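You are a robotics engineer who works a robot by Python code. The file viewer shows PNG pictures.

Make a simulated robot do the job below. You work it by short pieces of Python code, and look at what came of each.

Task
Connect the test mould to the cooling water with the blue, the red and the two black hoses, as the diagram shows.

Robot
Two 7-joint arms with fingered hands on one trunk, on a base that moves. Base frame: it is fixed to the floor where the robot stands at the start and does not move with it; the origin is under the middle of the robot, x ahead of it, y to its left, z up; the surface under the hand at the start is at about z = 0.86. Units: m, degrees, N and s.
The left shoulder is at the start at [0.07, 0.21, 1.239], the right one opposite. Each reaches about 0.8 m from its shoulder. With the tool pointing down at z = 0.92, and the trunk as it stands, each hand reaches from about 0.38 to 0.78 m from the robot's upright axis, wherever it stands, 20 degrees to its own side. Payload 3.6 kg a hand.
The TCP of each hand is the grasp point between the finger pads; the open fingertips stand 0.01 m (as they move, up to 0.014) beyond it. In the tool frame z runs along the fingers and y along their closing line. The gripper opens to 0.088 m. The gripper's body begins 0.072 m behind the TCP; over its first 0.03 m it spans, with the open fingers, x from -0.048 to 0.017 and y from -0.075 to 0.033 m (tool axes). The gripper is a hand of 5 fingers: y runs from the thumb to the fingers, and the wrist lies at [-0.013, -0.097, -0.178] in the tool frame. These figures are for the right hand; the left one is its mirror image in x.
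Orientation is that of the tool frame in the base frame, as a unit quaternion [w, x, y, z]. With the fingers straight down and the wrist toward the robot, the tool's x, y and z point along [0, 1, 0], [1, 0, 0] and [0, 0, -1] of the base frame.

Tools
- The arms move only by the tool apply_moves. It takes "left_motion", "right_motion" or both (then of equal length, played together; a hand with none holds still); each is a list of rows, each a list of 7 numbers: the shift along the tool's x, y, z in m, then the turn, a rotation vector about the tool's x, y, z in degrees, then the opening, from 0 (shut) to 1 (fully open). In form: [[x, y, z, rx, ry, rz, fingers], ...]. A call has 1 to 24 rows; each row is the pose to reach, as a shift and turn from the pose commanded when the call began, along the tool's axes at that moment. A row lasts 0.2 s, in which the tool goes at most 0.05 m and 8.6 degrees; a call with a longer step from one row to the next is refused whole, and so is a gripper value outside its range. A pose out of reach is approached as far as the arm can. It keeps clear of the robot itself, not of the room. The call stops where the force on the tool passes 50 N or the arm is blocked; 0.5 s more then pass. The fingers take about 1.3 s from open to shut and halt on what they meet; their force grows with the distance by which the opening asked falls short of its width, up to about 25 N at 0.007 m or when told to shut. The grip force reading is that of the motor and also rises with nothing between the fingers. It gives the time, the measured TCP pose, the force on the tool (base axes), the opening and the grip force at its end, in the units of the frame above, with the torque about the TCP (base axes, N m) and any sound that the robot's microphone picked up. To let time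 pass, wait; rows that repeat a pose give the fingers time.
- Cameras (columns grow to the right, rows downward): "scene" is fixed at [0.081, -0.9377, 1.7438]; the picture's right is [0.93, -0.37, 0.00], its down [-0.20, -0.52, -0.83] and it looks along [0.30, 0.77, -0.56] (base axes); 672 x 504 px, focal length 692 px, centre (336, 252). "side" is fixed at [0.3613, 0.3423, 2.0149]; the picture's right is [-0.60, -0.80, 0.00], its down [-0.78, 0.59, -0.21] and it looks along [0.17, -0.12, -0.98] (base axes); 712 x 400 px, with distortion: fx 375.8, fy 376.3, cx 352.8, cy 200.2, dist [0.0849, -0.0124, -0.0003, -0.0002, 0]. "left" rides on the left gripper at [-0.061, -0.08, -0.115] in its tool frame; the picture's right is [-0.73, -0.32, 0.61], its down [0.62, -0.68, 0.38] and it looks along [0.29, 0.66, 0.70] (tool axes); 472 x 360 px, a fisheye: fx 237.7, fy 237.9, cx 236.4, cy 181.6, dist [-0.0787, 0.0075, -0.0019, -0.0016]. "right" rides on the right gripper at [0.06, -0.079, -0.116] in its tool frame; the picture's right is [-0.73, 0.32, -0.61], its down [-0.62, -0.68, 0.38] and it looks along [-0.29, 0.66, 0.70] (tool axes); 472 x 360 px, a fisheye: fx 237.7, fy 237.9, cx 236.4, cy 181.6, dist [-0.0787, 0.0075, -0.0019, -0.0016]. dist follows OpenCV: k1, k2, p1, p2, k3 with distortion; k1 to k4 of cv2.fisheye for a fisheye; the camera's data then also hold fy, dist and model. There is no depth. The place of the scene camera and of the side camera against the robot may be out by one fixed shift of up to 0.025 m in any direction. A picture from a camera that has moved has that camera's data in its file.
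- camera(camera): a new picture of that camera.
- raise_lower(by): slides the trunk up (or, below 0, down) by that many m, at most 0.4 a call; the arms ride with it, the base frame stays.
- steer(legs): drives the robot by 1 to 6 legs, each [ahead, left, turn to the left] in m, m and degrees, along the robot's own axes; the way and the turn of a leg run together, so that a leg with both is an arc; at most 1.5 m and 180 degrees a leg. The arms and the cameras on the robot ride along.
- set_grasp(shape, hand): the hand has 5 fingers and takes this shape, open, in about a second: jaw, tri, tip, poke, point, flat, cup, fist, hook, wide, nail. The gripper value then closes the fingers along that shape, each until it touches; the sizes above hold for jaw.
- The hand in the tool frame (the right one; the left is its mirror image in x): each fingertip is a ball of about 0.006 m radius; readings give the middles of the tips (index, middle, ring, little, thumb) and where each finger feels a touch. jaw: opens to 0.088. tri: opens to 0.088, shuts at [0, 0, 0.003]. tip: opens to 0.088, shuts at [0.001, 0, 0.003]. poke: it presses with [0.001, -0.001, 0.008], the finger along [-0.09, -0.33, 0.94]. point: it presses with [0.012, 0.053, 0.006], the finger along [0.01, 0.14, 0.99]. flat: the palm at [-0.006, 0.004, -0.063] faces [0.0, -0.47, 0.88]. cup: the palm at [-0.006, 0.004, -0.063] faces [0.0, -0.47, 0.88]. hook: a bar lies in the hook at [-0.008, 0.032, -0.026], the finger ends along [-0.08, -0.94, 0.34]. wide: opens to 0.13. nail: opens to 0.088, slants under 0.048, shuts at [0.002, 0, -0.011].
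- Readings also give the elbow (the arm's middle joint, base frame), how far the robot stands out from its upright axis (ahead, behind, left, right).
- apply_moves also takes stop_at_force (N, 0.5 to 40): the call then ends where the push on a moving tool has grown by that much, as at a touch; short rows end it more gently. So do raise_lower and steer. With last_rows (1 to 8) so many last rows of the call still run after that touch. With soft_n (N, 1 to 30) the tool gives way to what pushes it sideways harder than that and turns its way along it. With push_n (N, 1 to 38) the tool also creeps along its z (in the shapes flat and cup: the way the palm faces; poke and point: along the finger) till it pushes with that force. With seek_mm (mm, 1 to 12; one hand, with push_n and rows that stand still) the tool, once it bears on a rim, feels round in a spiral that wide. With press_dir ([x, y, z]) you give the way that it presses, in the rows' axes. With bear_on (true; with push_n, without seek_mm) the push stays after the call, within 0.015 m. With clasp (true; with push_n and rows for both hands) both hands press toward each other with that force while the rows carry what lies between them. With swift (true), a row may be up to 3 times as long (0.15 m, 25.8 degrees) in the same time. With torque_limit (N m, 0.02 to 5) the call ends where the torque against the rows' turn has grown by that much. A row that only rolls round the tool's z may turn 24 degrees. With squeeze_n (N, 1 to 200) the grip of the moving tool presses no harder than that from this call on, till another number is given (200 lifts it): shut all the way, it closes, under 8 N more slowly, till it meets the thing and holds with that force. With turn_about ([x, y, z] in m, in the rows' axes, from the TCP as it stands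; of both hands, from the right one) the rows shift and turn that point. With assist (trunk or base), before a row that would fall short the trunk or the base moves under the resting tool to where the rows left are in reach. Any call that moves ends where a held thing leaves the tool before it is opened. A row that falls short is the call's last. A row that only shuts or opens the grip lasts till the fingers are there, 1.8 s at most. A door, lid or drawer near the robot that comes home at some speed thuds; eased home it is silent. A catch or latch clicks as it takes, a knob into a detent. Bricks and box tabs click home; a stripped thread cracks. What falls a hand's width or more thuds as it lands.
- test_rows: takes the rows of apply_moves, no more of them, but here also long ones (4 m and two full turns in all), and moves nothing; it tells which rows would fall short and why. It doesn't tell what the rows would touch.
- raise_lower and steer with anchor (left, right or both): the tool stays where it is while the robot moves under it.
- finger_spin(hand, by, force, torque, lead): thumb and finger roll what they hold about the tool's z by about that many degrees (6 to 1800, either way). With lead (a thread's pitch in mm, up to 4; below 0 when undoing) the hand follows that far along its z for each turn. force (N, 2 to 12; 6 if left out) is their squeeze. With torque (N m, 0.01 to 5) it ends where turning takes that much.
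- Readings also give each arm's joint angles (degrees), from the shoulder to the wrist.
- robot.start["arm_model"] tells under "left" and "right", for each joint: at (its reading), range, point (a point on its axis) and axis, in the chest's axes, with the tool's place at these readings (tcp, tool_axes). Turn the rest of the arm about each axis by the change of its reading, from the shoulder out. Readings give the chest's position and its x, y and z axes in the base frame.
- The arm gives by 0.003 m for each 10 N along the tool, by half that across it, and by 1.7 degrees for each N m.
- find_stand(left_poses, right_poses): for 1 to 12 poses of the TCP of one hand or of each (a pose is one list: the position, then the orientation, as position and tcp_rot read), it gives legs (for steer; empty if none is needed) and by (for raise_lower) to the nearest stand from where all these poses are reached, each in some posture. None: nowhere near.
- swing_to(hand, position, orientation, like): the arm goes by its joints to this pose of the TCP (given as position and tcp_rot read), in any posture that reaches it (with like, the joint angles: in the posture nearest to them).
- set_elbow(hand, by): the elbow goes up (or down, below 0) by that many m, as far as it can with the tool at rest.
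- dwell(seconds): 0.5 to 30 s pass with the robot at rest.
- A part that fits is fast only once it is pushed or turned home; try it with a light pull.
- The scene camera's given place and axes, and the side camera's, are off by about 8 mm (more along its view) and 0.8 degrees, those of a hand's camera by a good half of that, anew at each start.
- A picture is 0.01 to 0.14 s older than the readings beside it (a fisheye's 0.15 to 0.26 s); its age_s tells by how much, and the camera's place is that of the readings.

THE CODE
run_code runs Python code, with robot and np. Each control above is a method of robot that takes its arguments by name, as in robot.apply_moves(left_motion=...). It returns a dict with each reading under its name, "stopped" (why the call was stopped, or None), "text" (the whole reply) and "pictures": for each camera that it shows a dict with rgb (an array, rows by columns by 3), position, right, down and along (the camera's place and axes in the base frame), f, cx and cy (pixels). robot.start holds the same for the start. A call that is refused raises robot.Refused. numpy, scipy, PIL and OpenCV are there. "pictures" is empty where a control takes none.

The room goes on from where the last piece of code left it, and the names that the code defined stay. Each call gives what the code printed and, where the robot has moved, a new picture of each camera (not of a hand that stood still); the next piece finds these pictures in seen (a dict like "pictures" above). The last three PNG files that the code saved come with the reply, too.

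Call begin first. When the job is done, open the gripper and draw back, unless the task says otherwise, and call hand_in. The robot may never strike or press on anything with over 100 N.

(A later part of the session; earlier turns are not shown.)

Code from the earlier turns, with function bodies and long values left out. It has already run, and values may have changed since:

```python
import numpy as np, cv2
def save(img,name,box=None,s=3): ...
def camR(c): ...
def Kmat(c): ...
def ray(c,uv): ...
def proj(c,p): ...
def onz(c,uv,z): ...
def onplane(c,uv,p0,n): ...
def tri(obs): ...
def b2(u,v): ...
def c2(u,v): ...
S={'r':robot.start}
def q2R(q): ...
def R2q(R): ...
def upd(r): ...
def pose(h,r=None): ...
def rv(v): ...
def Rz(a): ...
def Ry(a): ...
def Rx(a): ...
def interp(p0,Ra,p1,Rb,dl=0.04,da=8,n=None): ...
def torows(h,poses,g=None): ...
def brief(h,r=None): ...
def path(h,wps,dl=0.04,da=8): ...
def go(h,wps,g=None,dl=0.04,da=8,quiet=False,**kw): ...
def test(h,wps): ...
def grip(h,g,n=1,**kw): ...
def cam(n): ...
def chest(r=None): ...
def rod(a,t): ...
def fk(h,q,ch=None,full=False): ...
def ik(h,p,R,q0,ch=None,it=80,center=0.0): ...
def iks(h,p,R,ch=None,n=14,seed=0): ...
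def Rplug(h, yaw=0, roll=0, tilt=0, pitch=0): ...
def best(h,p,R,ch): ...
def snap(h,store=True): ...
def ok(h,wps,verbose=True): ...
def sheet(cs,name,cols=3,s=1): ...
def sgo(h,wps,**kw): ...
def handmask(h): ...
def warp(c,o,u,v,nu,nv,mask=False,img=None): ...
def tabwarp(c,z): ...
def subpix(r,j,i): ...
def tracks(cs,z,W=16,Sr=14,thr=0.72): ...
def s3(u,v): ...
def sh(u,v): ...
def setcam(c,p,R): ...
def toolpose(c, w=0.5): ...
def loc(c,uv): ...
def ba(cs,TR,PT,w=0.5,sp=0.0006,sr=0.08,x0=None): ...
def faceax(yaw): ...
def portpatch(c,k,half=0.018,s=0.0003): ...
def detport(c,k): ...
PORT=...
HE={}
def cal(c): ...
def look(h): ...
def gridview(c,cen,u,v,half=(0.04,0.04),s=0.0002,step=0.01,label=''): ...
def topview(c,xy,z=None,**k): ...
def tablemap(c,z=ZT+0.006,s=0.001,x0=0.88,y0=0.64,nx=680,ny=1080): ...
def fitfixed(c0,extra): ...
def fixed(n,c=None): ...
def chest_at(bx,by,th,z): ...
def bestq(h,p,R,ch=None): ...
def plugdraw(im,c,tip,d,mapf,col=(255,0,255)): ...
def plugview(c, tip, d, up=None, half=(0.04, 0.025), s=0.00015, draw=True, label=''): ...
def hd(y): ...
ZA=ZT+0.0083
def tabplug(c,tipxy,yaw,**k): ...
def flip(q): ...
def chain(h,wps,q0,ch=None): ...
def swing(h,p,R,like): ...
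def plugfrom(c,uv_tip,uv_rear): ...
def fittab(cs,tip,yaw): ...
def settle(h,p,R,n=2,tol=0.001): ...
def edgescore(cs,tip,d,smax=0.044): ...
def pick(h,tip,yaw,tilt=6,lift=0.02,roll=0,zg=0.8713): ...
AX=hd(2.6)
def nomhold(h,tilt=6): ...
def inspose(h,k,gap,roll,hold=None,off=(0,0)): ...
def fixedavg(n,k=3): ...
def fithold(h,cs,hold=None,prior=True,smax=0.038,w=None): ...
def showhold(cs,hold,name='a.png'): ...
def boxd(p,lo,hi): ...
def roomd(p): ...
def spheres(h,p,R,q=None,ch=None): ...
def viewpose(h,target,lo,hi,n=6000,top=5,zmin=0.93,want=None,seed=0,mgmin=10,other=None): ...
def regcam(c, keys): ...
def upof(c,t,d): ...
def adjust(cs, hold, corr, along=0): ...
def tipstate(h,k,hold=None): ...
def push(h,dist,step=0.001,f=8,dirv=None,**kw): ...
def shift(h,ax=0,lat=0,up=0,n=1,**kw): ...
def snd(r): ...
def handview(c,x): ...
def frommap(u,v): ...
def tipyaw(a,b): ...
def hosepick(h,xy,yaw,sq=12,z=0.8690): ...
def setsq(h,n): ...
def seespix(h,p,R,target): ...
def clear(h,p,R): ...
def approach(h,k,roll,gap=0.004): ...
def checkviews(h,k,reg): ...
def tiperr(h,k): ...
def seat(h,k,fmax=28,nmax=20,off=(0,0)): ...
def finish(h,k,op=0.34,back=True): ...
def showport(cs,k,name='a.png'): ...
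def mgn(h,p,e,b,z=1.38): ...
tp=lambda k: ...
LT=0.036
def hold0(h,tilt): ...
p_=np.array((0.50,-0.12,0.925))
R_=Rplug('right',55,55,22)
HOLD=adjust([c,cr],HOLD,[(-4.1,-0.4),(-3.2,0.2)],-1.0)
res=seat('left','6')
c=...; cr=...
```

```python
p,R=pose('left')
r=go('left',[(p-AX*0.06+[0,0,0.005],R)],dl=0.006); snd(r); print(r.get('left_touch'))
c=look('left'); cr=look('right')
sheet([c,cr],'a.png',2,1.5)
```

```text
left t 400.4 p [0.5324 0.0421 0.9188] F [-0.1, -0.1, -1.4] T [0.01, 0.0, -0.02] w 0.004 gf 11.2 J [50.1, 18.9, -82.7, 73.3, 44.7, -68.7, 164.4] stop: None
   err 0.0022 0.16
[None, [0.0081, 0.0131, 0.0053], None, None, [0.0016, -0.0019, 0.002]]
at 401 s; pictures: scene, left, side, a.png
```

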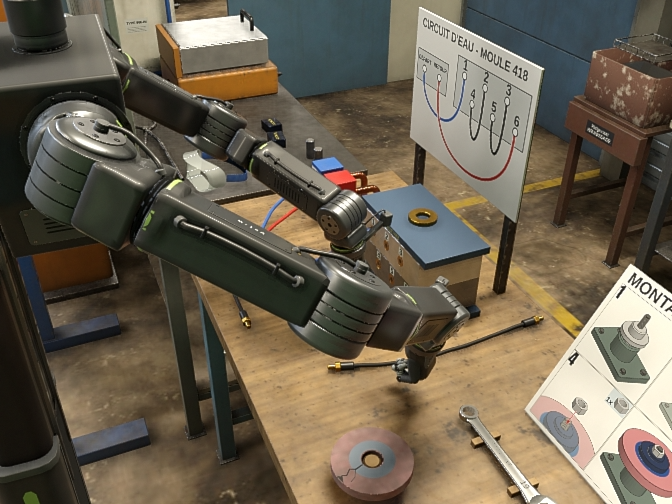

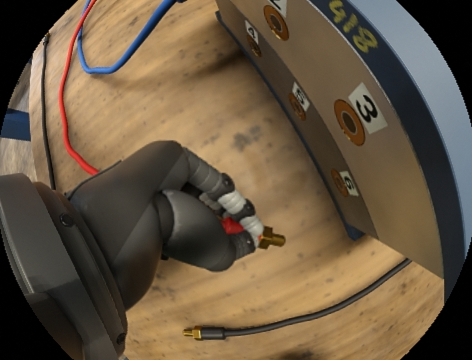

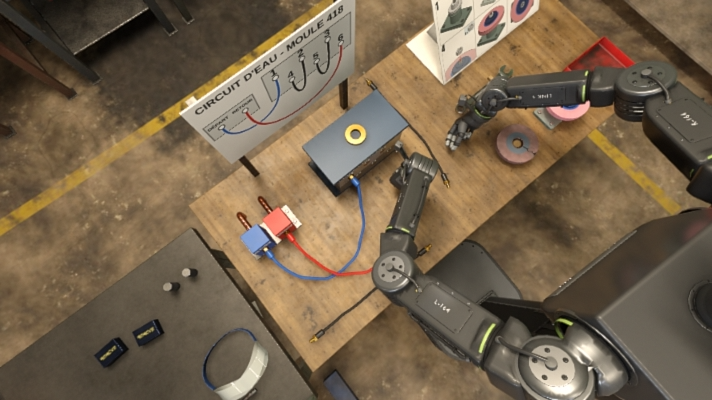

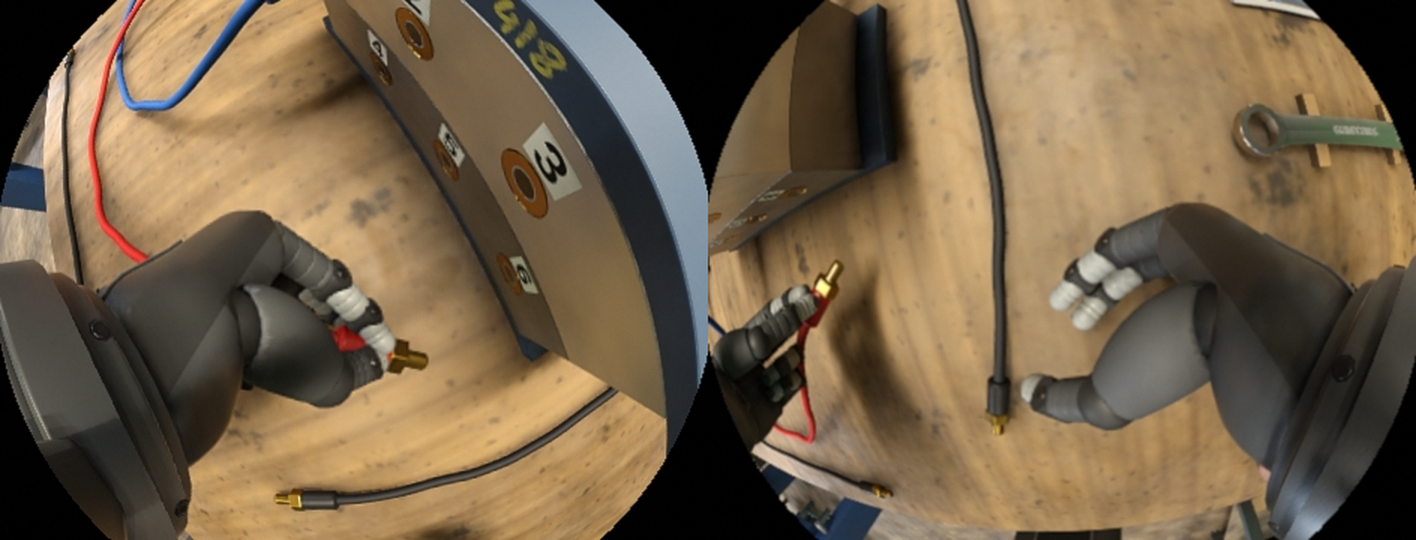

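```python
sgo('right',[((0.47,-0.25,1.05),Rplug('right',80,20,8))],dl=0.03,quiet=True)
sgo('left',[((0.49,0.05,0.915),Rplug('left',-50,15,5))],dl=0.015,da=5)
r=go('left',[((0.485,0.055,0.876),Rplug('left',-55,5,0))],dl=0.003,da=2,stop_at_force=2.0); snd(r); print(r.get('left_touch'))
c=look('left'); save(c['rgb'],'a.png',None,2)
```

```text
left t 407.2 p [0.4889 0.0486 0.913 ] F [-0.1, -0.6, 0.0] T [0.02, 0.0, 0.02] w 0.004 gf 11.2 J [58.9, 18.4, -101.5, 80.8, 38.6, -71.8, 122.0] stop: None
   err 0.0027 0.26
left t 409.6 p [0.4877 0.0518 0.8939] F [-0.5, 0.8, 0.0] T [-0.03, -0.04, -0.01] w 0.0042 gf 13.5 J [58.3, 15.0, -105.9, 77.3, 34.0, -73.0, 122.9] stop: stopped in row 9 (left hand): the force on the tool changed by as much as was asked; the commanded pose now lies on the row's line, as far along as the tool got
   err 0.0184 5.46
[None, [0.0083, 0.0135, 0.006], None, None, [0.0019, -0.0017, 0.0017]]
at 410 s; pictures: scene, right, left, side, a.png
```

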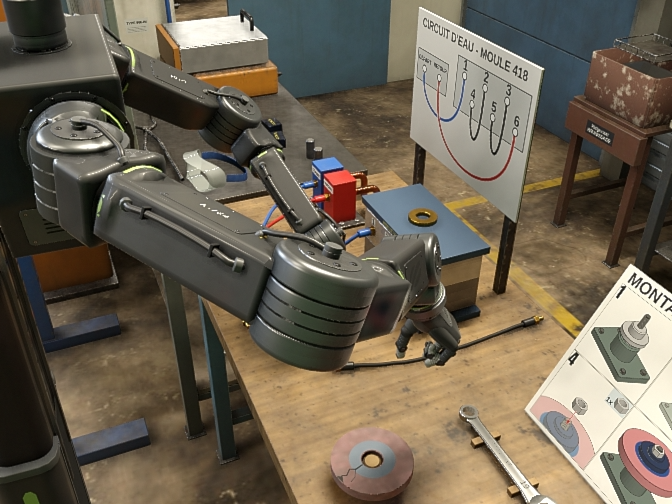

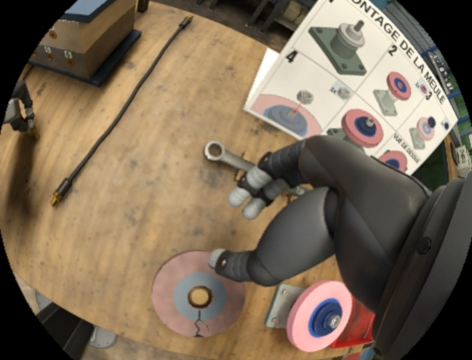

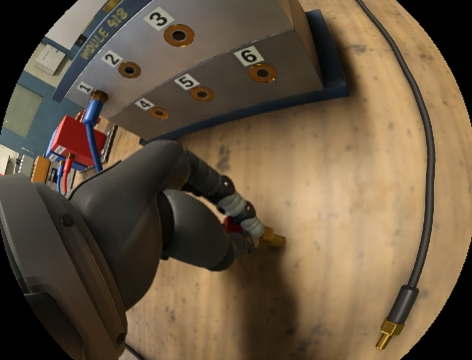

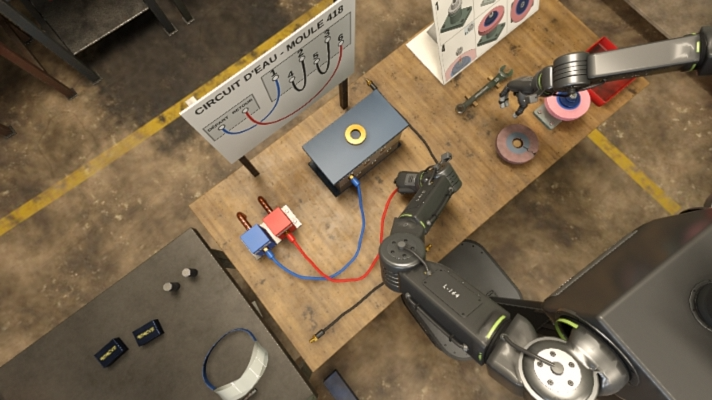

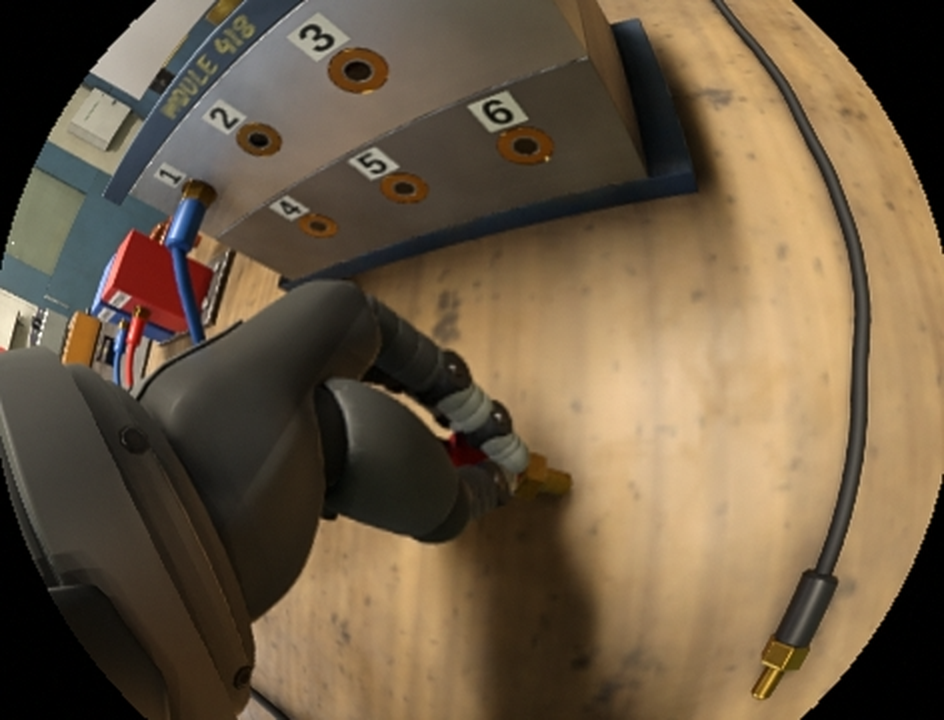

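```python
p,R=pose('left')
r=go('left',[(p-hd(-52)*0.012+[0,0,-0.014],Rplug('left',-53,8,10))],dl=0.002,da=2,stop_at_force=5); snd(r); print(r.get('left_touch'))
r=grip('left',0.4,2); snd(r)
p,R=pose('left'); r=sgo('left',[(p+[0,0,0.045],Rplug('left',-60,3,4))],dl=0.01); snd(r)
c=look('left'); save(gridview(c,(0.48,0.04,ZA),(0,-1,0),(-1,0,0),(0.08,0.06),0.0002),'a.png',None,1.2)
```

```text
left t 413.2 p [0.4797 0.0609 0.885 ] F [-0.3, -0.8, 4.1] T [-0.07, 0.0, -0.03] w 0.0013 gf 24.9 J [55.5, 19.4, -105.9, 81.8, 25.6, -68.8, 129.9] stop: stopped in row 10 (left hand): the force on the tool changed by as much as was asked; the commanded pose now lies on the row's line, as far along as the tool got
   err 0.0050 0.94
[None, [0.0085, 0.017, 0.0072], None, None, [0.0019, 0.0005, 0.001]]
left t 417.4 p [0.4818 0.0607 0.9297] F [0.3, -0.1, 0.1] T [0.02, 0.02, -0.03] w 0.0355 gf 0.1 J [61.8, 19.9, -108.9, 90.2, 26.1, -77.5, 125.4] stop: None
   err 0.0014 0.61
at 418 s; pictures: scene, left, side, a.png
```

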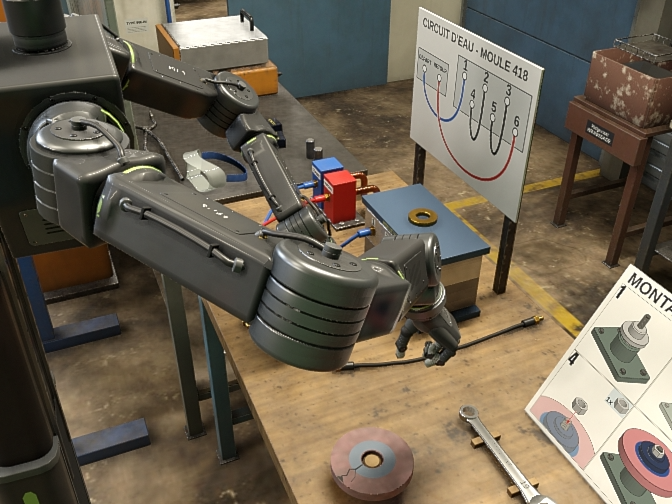

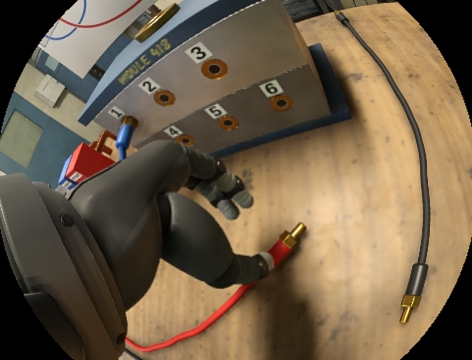

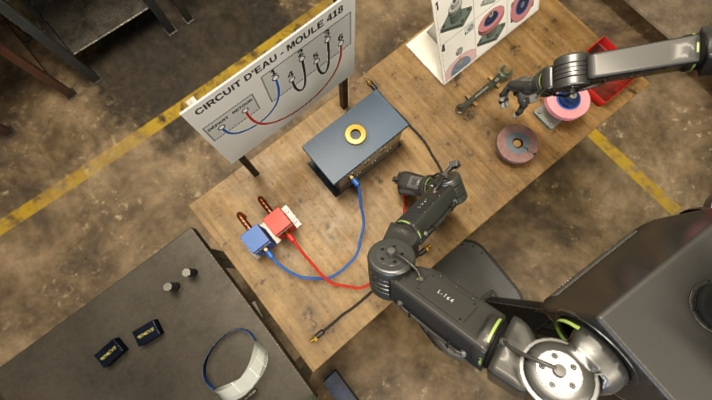

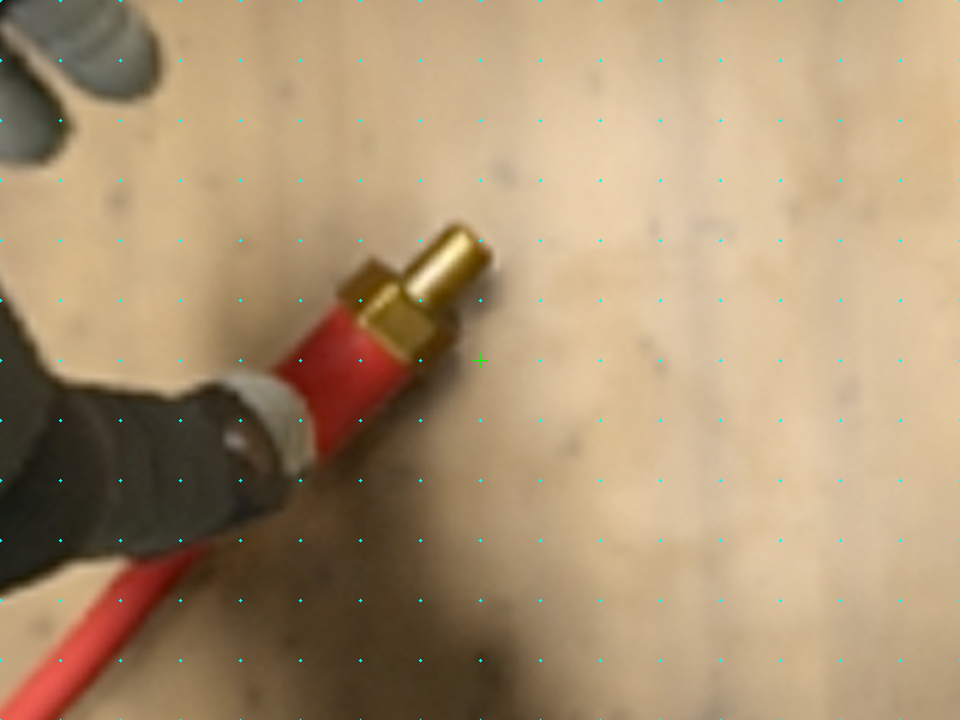

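```python
def pick(h,tip,yaw,tilt=3,lift=0.025,sq=18):
    g=np.array(tip,float)-hd(yaw)*LT; g[2]=0.8705; Rg=Rplug(h,yaw,0,tilt)
    sgo(h,[(g+[0,0,0.014],Rg)],quiet=True); settle(h,g+[0,0,0.014],Rg,1)
    r=go(h,[(g+[0,0,0.004],Rg)],dl=0.004,stop_at_force=3.0,quiet=True)
    if r['stopped']: raise RuntimeError('early touch')
    r=go(h,[(g-[0,0,0.004],Rg)],dl=0.0015,stop_at_force=1.5,quiet=True); print('touch',r.get(h+'_touch'))
    if pose(h)[0][2]>0.873: raise RuntimeError('early touch')
    r=grip(h,0.0,2,squeeze_n=sq); brief(h); print(r.get(h+'_touch'))
    if lift:
        p,R=pose(h); r=go(h,[(p+[0,0,lift],R)],dl=0.008,quiet=True); print(r.get(h+'_touch'),r[h+'_grip_width'])
    return r
tip,yaw=fittab([c],(0.5005,0.0405),-45); save(tabplug(c,tip,yaw),'b.png',None,1.3)
g=tip-hd(yaw)*LT; g[2]=0.87; Rg=Rplug('left',yaw,0,3)
HOLD=hold0('left',3); p,R=inspose('left','6',0.035,38)
assert ok('left',[(g+[0,0,0.03],Rg),(g,Rg),(g+[0,0,0.025],Rg),((0.50,0.05,0.915),Rplug('left',-25,28,3)),(p,R),inspose('left','6',-0.02,38)])
r=pick('left',tip,yaw)
r=sgo('left',[((0.50,0.05,0.915),Rplug('left',-25,28,3)),(p,R)],dl=0.02,da=6); print(r.get('left_touch'))
sgo('right',[(np.array((0.50,-0.12,0.925)),Rplug('right',55,55,22))],dl=0.03,quiet=True)
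c,cr=checkviews('left','6','')
```

```text
plug [0.5014 0.0399 0.8688] -44.8 score 724
left t 422.4 p [0.4755 0.0637 0.8692] F [-0.4, 0.0, 0.0] T [0.01, 0.0, 0.04] w 0.035 gf 0.1 J [57.7, 9.4, -115.0, 73.1, 30.6, -78.4, 139.4] stop: stopped in row 5 (left hand): the force on the tool changed by as much as was asked; the commanded pose now lies on the row's line, as far along as the tool got
   err 0.0031 0.31
touch [None, [0.0106, 0.023, 0.01], None, None, None]
left t 424.5 p [0.4757 0.0631 0.8707] F [0.4, -0.6, 0.6] T [-0.02, -0.02, 0.02] w 0.0089 gf 17.8 J [57.6, 9.4, -115.1, 73.1, 30.5, -78.4, 139.5] stop: None
[[-0.0093, 0.0057, 0.0037], [0.0075, 0.006, 0.0017], None, None, [-0.0004, -0.0098, 0.0018]]
[[-0.0085, 0.006, 0.0032], [0.0078, 0.0053, 0.0022], None, None, [-0.0006, -0.0102, 0.0023]] 0.0089
left t 428.5 p [0.5307 0.0435 0.9132] F [0.3, -0.8, -0.3] T [0.02, -0.03, -0.02] w 0.009 gf 18.2 J [58.8, 16.5, -94.5, 64.2, 64.6, -63.5, 148.7] stop: None
   err 0.0025 0.54
[[-0.0079, 0.0058, 0.0024], [0.0083, 0.0067, 0.0018], None, None, [-0.0008, -0.01, 0.001]]
tip-port: depth -35.3 lat 0.8 up 0.3 [[-0.0084, 0.0042, 0.0021], [0.0069, 0.0071, 0.0021], None, None, [0.0011, -0.0099, 0.0008]]
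at 432 s; pictures: scene, right, left, side, b.png, a.png
```

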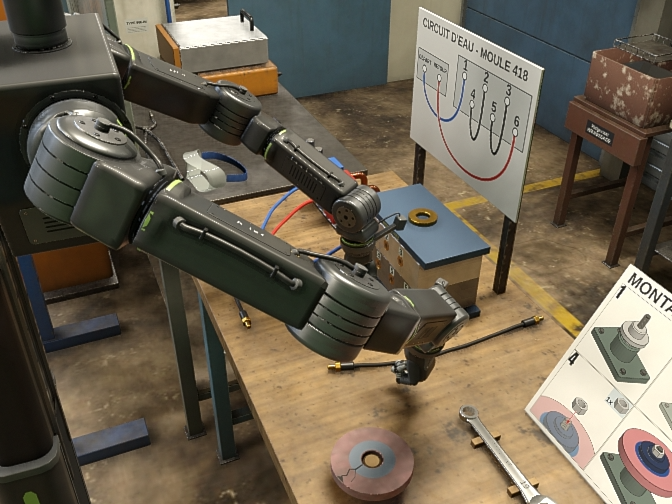

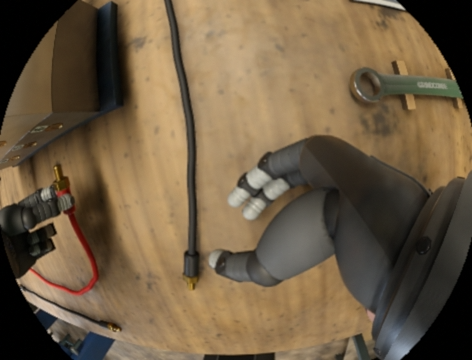

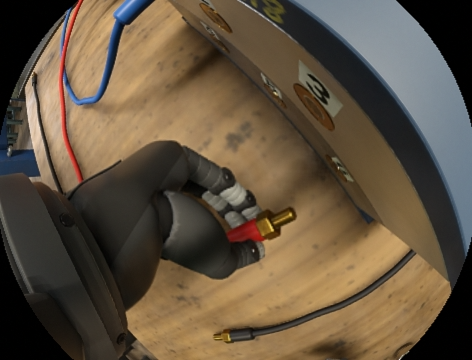

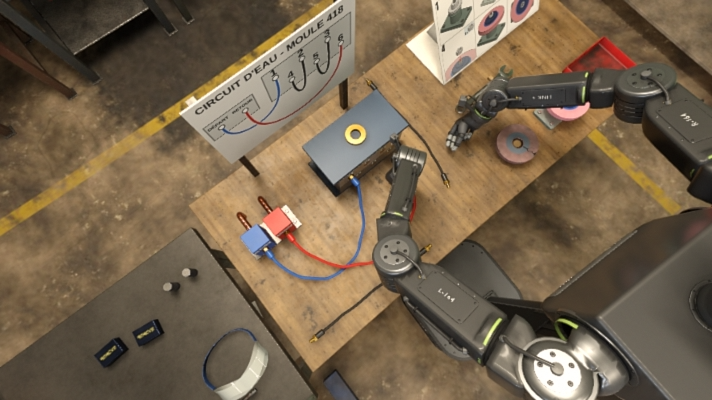

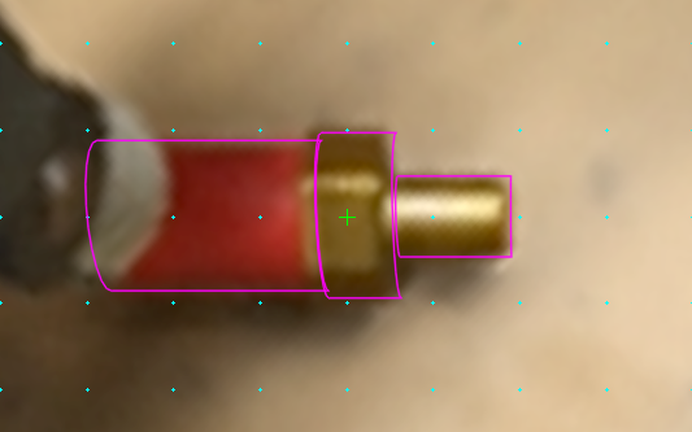

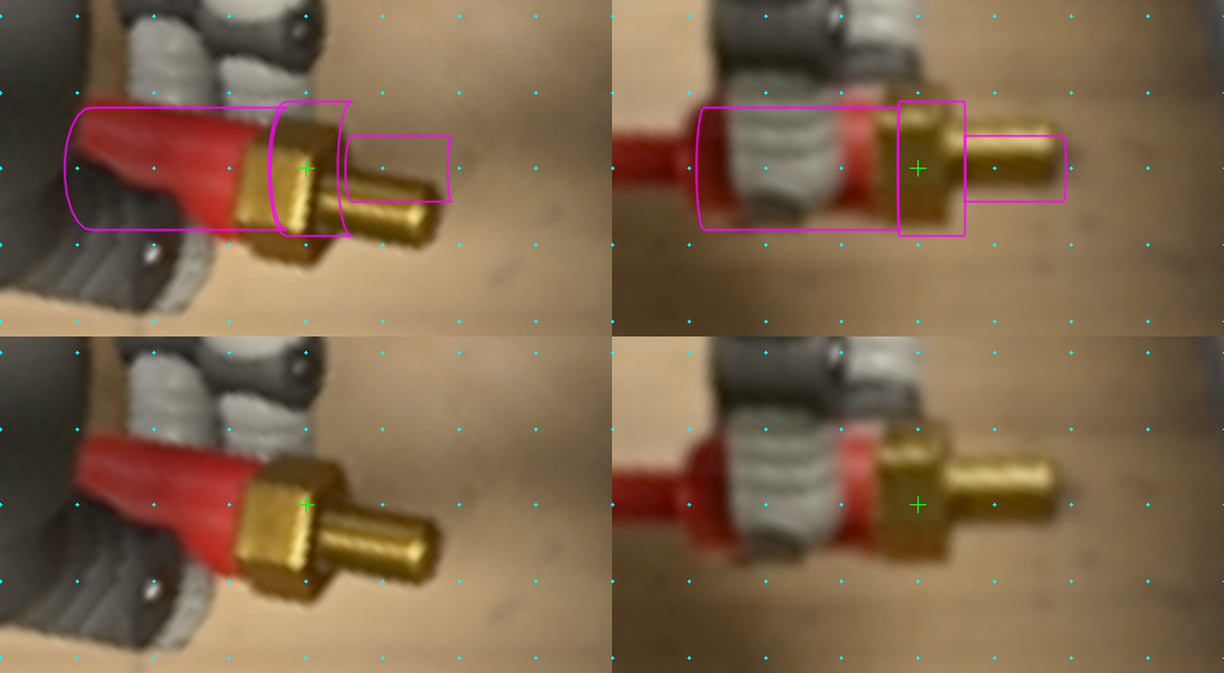

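```python
HOLD=adjust([c,cr],HOLD,[(-6.6,0.3),(2.0,0.7)],-2.2)
approach('left','6',38,gap=0.006)
p,R=pose('left'); print(R, R@HE['left'][0]+p)
c,cr=checkviews('left','6','')
```

```text
hold (array([-0.033 , -0.0099,  0.0016]), array([-0.979 , -0.2028,  0.0213])) | world tip [0.565  0.0358 0.9202] yaw -6.4 pitch 9.2
depth -11.1 lat -0.5 up 0.3 F [-0.1  0.2 -0.5] w 0.0086 stop: None sound: None
depth -3.9 lat 0.8 up 0.1 F [ 0.5 -0.5 -0.3] w 0.0087 stop: None sound: None
[[-0.9688 -0.2419  0.0531]
 [-0.224   0.7644 -0.6046]
 [ 0.1057 -0.5977 -0.7947]] [0.6338 0.0725 1.0489]
tip-port: depth -4.6 lat 0.3 up 0.4 [[-0.007, 0.005, 0.0031], [0.0075, 0.0063, 0.0017], None, None, [-0.0012, -0.0103, 0.0019]]
at 435 s; pictures: scene, left, side, a.png
```

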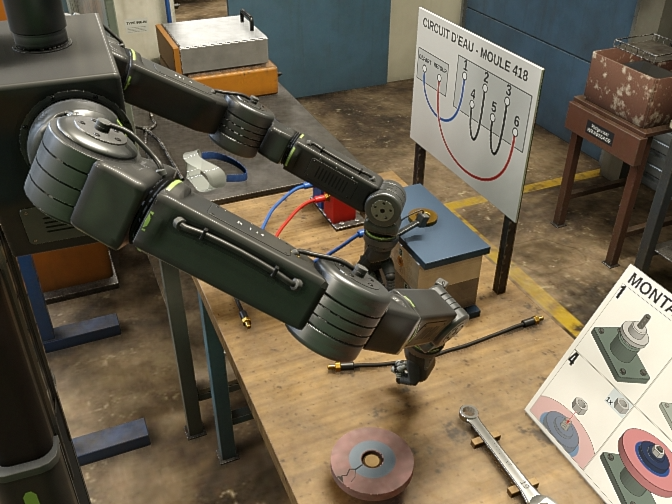

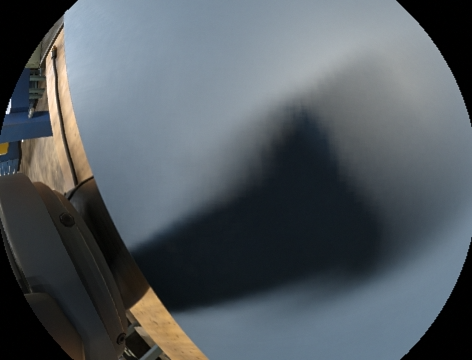

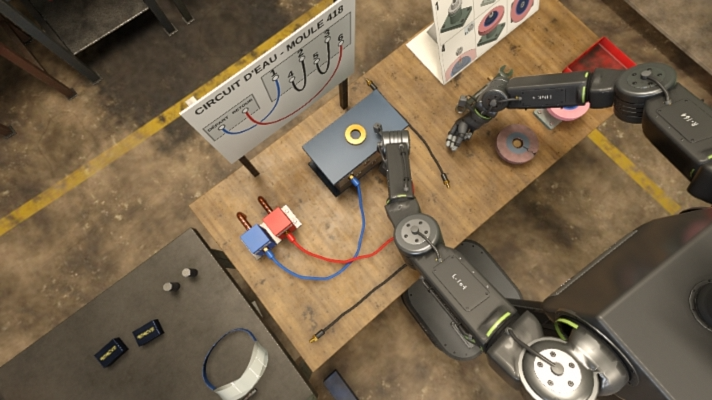

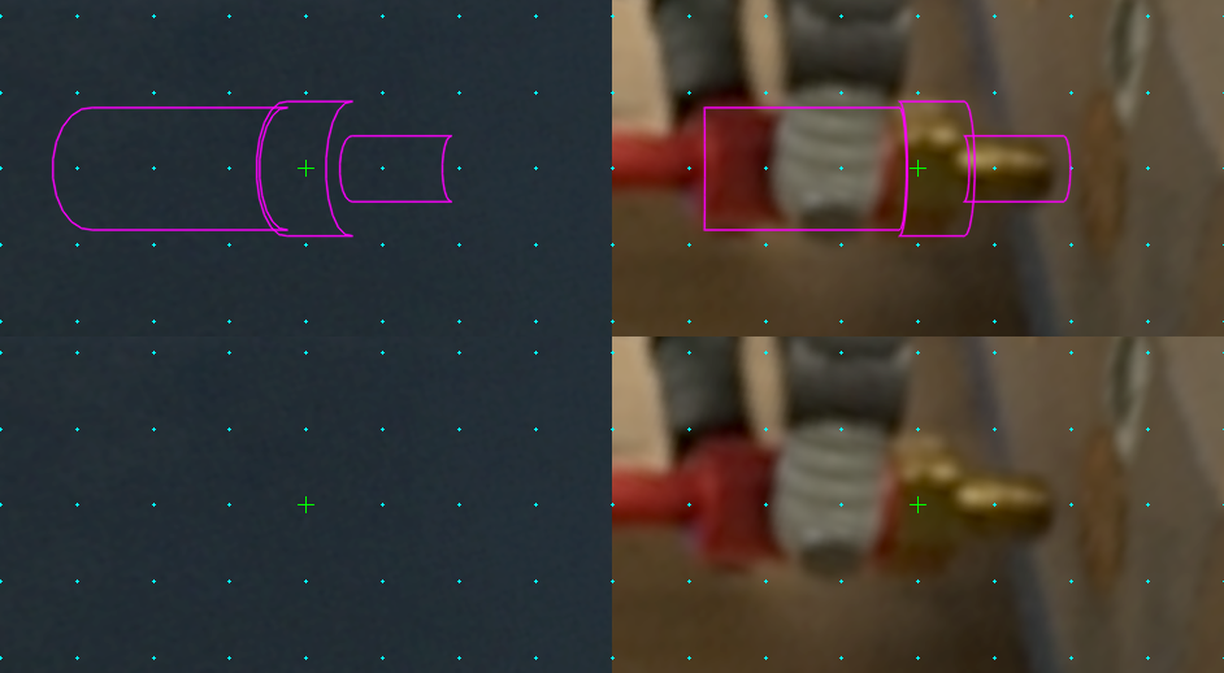

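```python
def tippose(h,k,gap,R,hold=None,off=(0,0)):
    t,d=hold or HOLD; return PORT[k]-AX*gap+hd(92.6)*off[0]+np.array([0,0,off[1]])-R@t,R
p,R=pose('left'); go('left',[(p-AX*0.02,R)],dl=0.01,quiet=True)
RN=Rplug('left',2.6+2,38,4)
p,R=tippose('left','6',0.03,RN); sgo('left',[(p,R)],dl=0.01,da=3)
c,cr=checkviews('left','6','')
print(c['tR']@HOLD[1])
```

```text
left t 437.3 p [0.5398 0.0454 0.9059] F [-0.1, -0.3, -0.4] T [0.04, -0.02, -0.02] w 0.0087 gf 18.3 J [57.3, 15.1, -92.3, 60.1, 64.2, -63.3, 148.9] stop: None
   err 0.0011 0.53
tip-port: depth -28.7 lat -0.4 up -1.0 [[-0.0084, 0.0053, 0.0034], [0.0067, 0.0063, 0.0023], None, None, [-0.0007, -0.0093, 0.0021]]
[ 0.9866 -0.0532  0.1544]
at 438 s; pictures: scene, left, side, a.png
```

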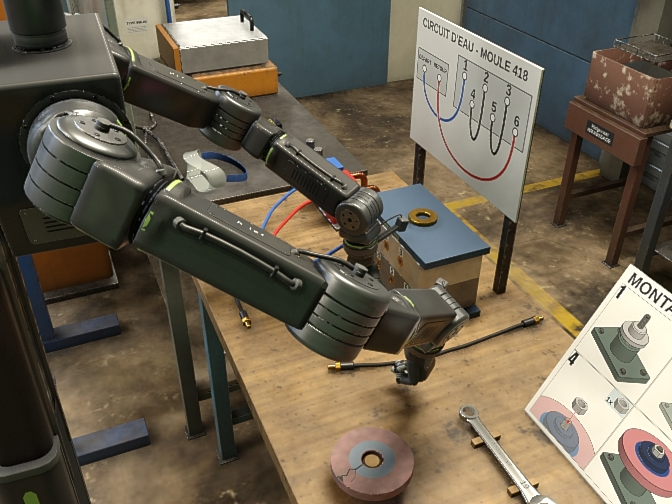

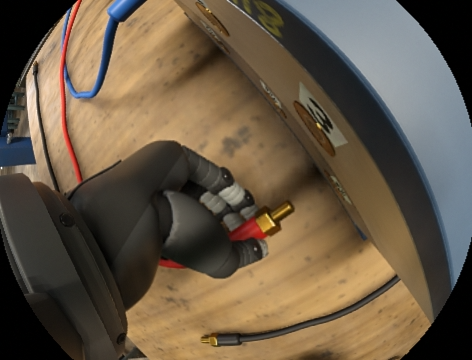

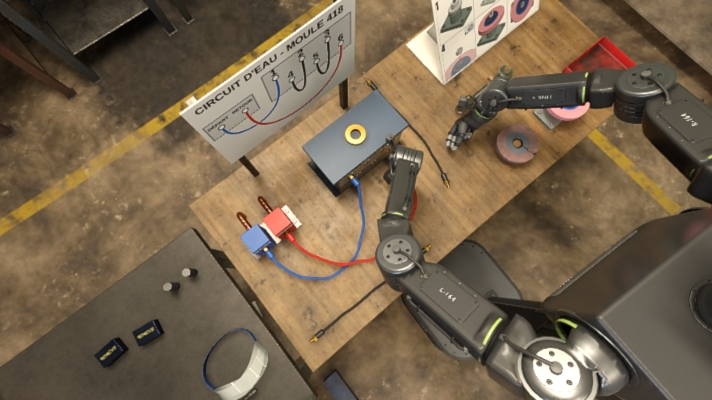

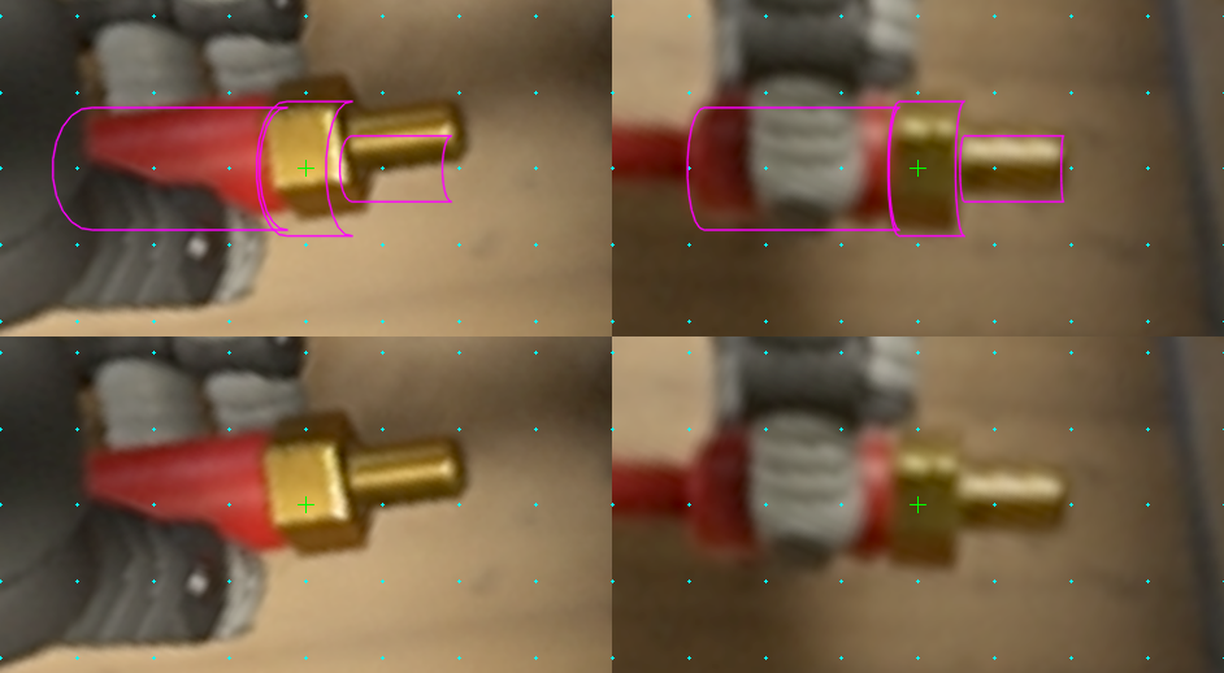

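```python
HOLD=adjust([c,cr],HOLD,[(4.9,0.7),(0.8,0.6)],0.7)
ims=[]
def own(h,label=''):
    c=look(h); t,d=c['tp']+c['tR']@HOLD[0],c['tR']@HOLD[1]
    r=S['r']; print(r['t'],r[h+'_grip_width'],r[h+'_grip_force'],np.array([x for x in r[h+'_touch'] if x is not None]).ravel()*1e3)
    return plugview(c,t,d,upof(c,t,d),half=(0.04,0.02),s=0.0002,label=label)
for i in range(3): ims.append(own('left',str(i))); upd(robot.dwell(seconds=0.8))
setsq('left',200)
for i in range(3): ims.append(own('left','full'+str(i))); upd(robot.dwell(seconds=0.8))
sheet(ims,'a.png',3,1.2)
```

```text
hold (array([-0.0347, -0.005 ,  0.0009]), array([-0.9959, -0.0887,  0.0195])) | world tip [0.5749 0.0452 0.9093] yaw 2.3 pitch 5.0
438.8 0.0087 18.6 [-7.4  5.   2.9  6.5  6.6  1.9 -0.7 -8.9  1.7]
440.1 0.0087 18.4 [ -7.9   4.7   2.8   6.5   6.    1.6  -1.2 -10.    1.4]
441.4 0.0087 17.8 [-8.1  4.7  3.1  7.2  5.8  1.6 -0.4 -9.4  2.4]
443.5 0.0067 25.1 [-7.5  4.8  3.5  3.7  7.5  3.2  0.5 -9.1  1.2]
444.9 0.0078 25.2 [-7.8  7.1  3.5 10.9  3.3  0.2 -5.3 -9.1  1.5]
446.2 0.0065 25.5 [  0.2  -7.3 -17.8]
at 447 s; pictures: scene, left, side, a.png
```

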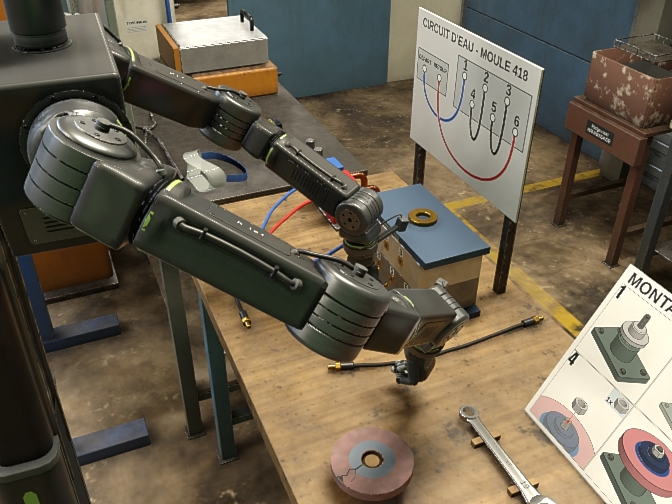

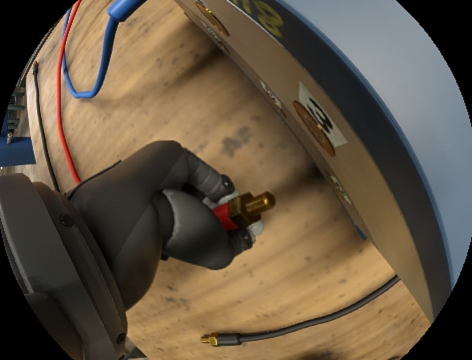

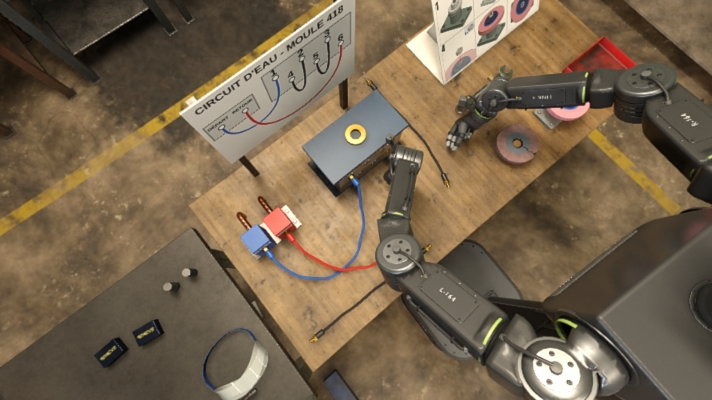

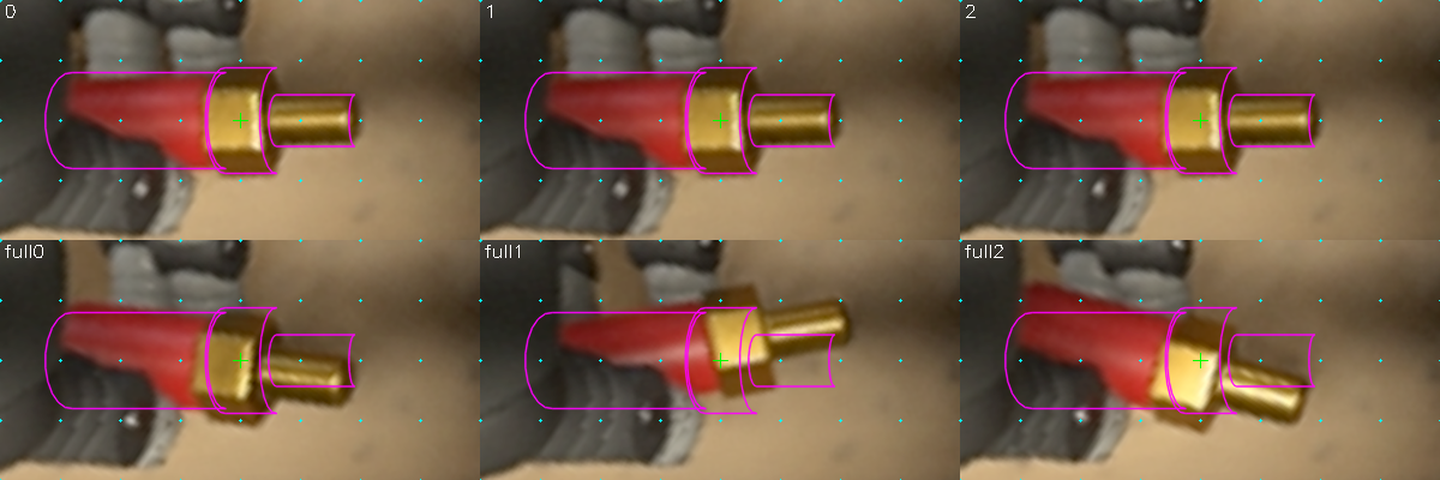

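```python
setsq('left',10)
p,R=pose('left'); go('left',[(p-AX*0.03,R)],dl=0.01,quiet=True)
sgo('right',[((0.47,-0.25,1.05),Rplug('right',80,20,8))],dl=0.03,quiet=True)
sgo('left',[((0.485,0.05,0.90),Rplug('left',-55,10,3))],dl=0.015,da=5)
r=go('left',[((0.48,0.05,0.8725),Rplug('left',-60,2,0))],dl=0.003,da=2,stop_at_force=2.5); snd(r); print(r.get('left_touch'))
r=grip('left',0.45,3); snd(r)
p,R=pose('left'); r=sgo('left',[(p+[0,0.02,0.045],Rplug('left',-62,3,4))],dl=0.01); snd(r)
c=look('left'); save(gridview(c,(0.48,0.04,ZA),(0,-1,0),(-1,0,0),(0.08,0.06),0.0002),'a.png',None,1.2)
```

```text
left t 454.2 p [0.4848 0.0488 0.8986] F [0.0, 0.1, -0.7] T [0.04, -0.02, 0.01] w 0.0 gf 4.7 J [65.1, 13.5, -115.9, 79.2, 39.9, -67.7, 127.7] stop: None
   err 0.0019 0.20
left t 456.7 p [0.4796 0.0512 0.8737] F [0.6, 1.1, 0.0] T [0.01, 0.02, 0.0] w 0.0 gf 4.7 J [61.8, 9.4, -120.2, 75.1, 31.6, -70.2, 129.1] stop: None
   err 0.0017 0.23
[[-0.0058, 0.0064, -0.0211], None, None, None, [-0.0009, -0.0079, -0.0208]]
left t 460.2 p [0.4807 0.0724 0.9195] F [0.4, 0.0, -0.9] T [0.0, 0.0, 0.02] w 0.0395 gf 0.0 J [68.4, 18.3, -120.2, 90.0, 30.2, -70.9, 130.8] stop: None
   err 0.0018 0.32
at 461 s; pictures: scene, right, left, side, a.png
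```

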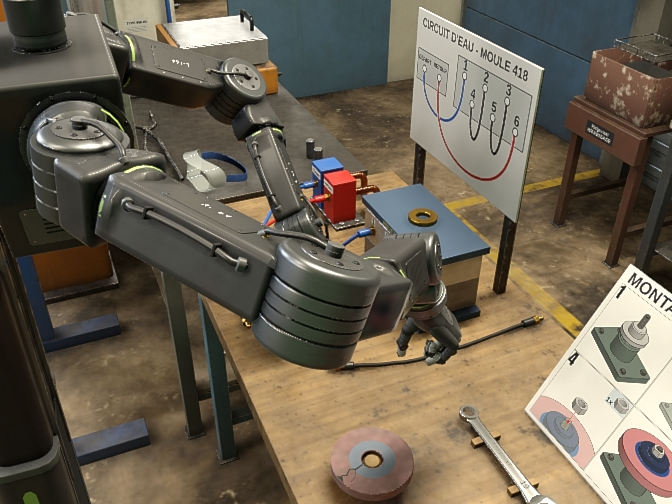

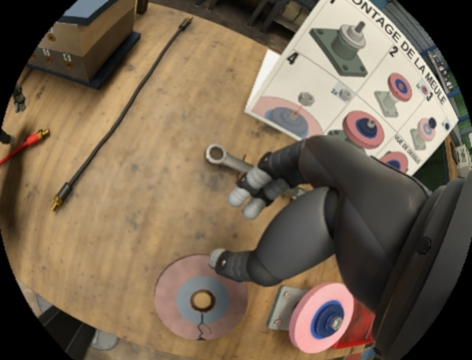

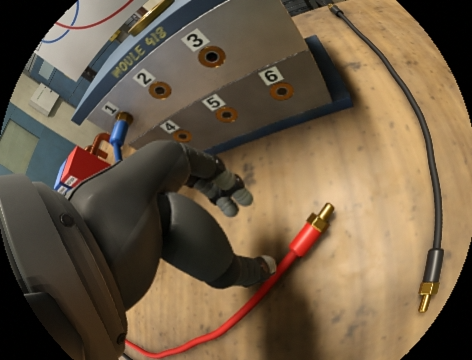

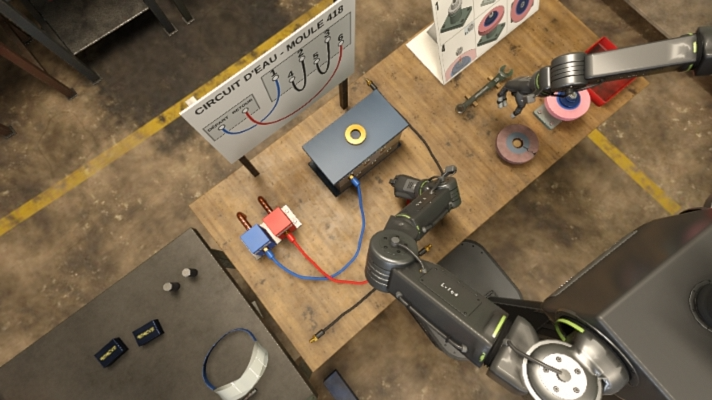

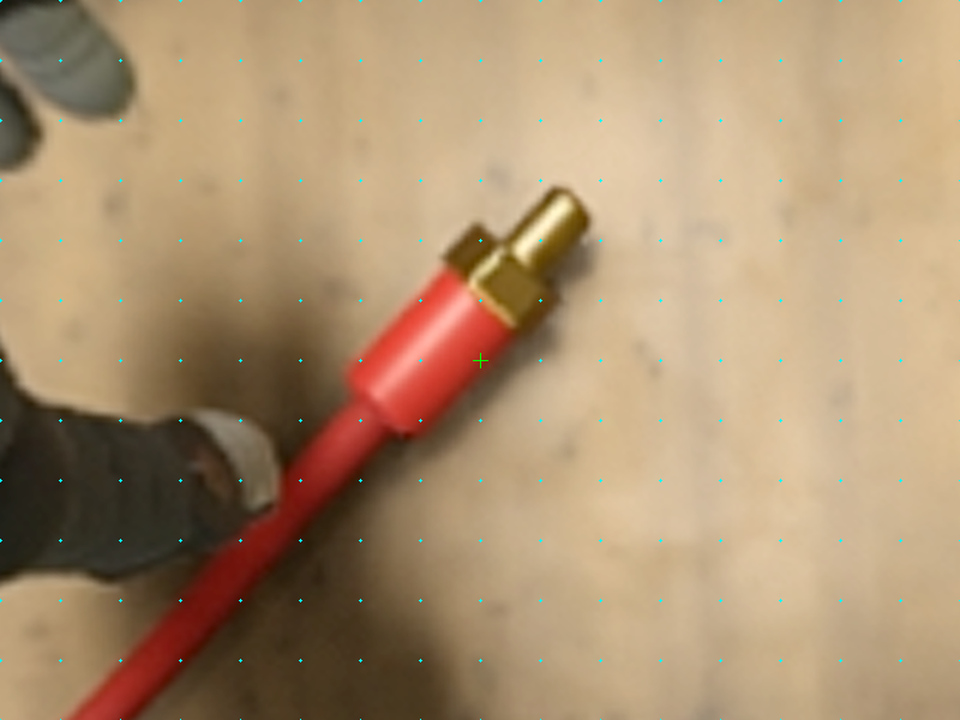

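```python
LT=0.0355
def pick(h,tip,yaw,tilt=6,lift=0.025,sq=15,zg=0.8707):
    g=np.array(tip,float)-hd(yaw)*LT; g[2]=zg; Rg=Rplug(h,yaw,0,tilt)
    sgo(h,[(g+[0,0,0.014],Rg)],quiet=True); settle(h,g+[0,0,0.014],Rg,1)
    r=go(h,[(g+[0,0,0.004],Rg)],dl=0.004,stop_at_force=3.0,quiet=True)
    if r['stopped']: raise RuntimeError('early touch')
    r=go(h,[(g,Rg)],dl=0.002,stop_at_force=2.0,quiet=True)
    if r['stopped'] or r.get(h+'_touch'):
        print('touch',r.get(h+'_touch'))
        if pose(h)[0][2]>0.874: raise RuntimeError('early touch')
        go(h,[(np.r_[g[:2],pose(h)[0][2]+0.001],Rg)],quiet=True)
    print('before closing',pose(h)[0]-g,S['r'][h+'_fingertips'])
    r=grip(h,0.0,2,squeeze_n=sq); brief(h); print(r.get(h+'_touch'))
    if lift:
        p,R=pose(h); r=go(h,[(p+[0,0,lift],R)],dl=0.008,quiet=True); print(r.get(h+'_touch'),r[h+'_grip_width'])
    return r
tip,yaw=fittab([c],(0.507,0.024),-42); save(tabplug(c,tip,yaw),'b.png',None,1.3)
g=tip-hd(yaw)*LT; g[2]=0.87; Rg=Rplug('left',yaw,0,6)
HOLD=hold0('left',6); p,R=inspose('left','6',0.032,38)
assert ok('left',[(g+[0,0,0.03],Rg),(g,Rg),(g+[0,0,0.025],Rg),((0.50,0.05,0.915),Rplug('left',-25,28,6)),(p,R),inspose('left','6',-0.02,38)])
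grip('left',0.36,1)
r=pick('left',tip,yaw)
ims=[own('left','lifted')]
r=sgo('left',[((0.50,0.05,0.915),Rplug('left',-25,28,6)),(p,R)],dl=0.02,da=6)
ims.append(own('left','at port'))
sgo('right',[(np.array((0.50,-0.12,0.925)),Rplug('right',55,55,22))],dl=0.03,quiet=True)
ims.append(own('left','later')); sheet(ims,'c.png',3,1.2)
c,cr=checkviews('left','6','')
```

```text
plug [0.5073 0.0233 0.8688] -43.5 score 1074
touch [None, [0.011, 0.0213, 0.0101], None, None, None]
before closing [-0.0009  0.0004  0.0021] [[-0.0061, 0.0224, 0.0027], [0.0088, 0.0222, 0.0039], [0.02, -0.0057, -0.0461], [0.0306, -0.0069, -0.0519], [-0.0003, -0.0226, 0.0016]]
left t 468.3 p [0.4806 0.0478 0.8732] F [0.3, -0.1, 1.3] T [0.01, -0.02, 0.02] w 0.0088 gf 14.8 J [58.9, 7.1, -117.2, 71.9, 31.7, -77.0, 143.8] stop: None
[[-0.0067, 0.0062, 0.0041], [0.0081, 0.0061, 0.0044], None, None, [-0.0003, -0.01, 0.0036]]
[[-0.0075, 0.0066, 0.0037], [0.0053, 0.0046, 0.004], None, None, [0.0, -0.0102, 0.0028]] 0.0079
470.0 0.0079 14.9 [ -8.2   5.2   4.1   6.1   4.6   3.5  -0.2 -11.    2.8]
left t 472.7 p [0.5368 0.0432 0.9145] F [0.7, 0.0, -0.3] T [0.0, -0.01, 0.01] w 0.0078 gf 14.9 J [57.1, 17.1, -91.9, 65.6, 60.0, -63.8, 151.7] stop: None
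   err 0.0023 0.42
473.2 0.0078 15.3 [-7.8  5.8  4.7  5.5  4.9  4.  -1.  -9.9  3. ]
475.7 0.0078 15.1 [-8.2  6.5  4.4  5.5  5.3  3.9 -1.4 -9.6  2.6]
tip-port: depth -31.5 lat 1.5 up 1.0 [[-0.0082, 0.0061, 0.0051], [0.0055, 0.005, 0.0042], None, None, [-0.0012, -0.0105, 0.0029]]
at 477 s; pictures: scene, right, left, side, b.png, c.png, a.png
```

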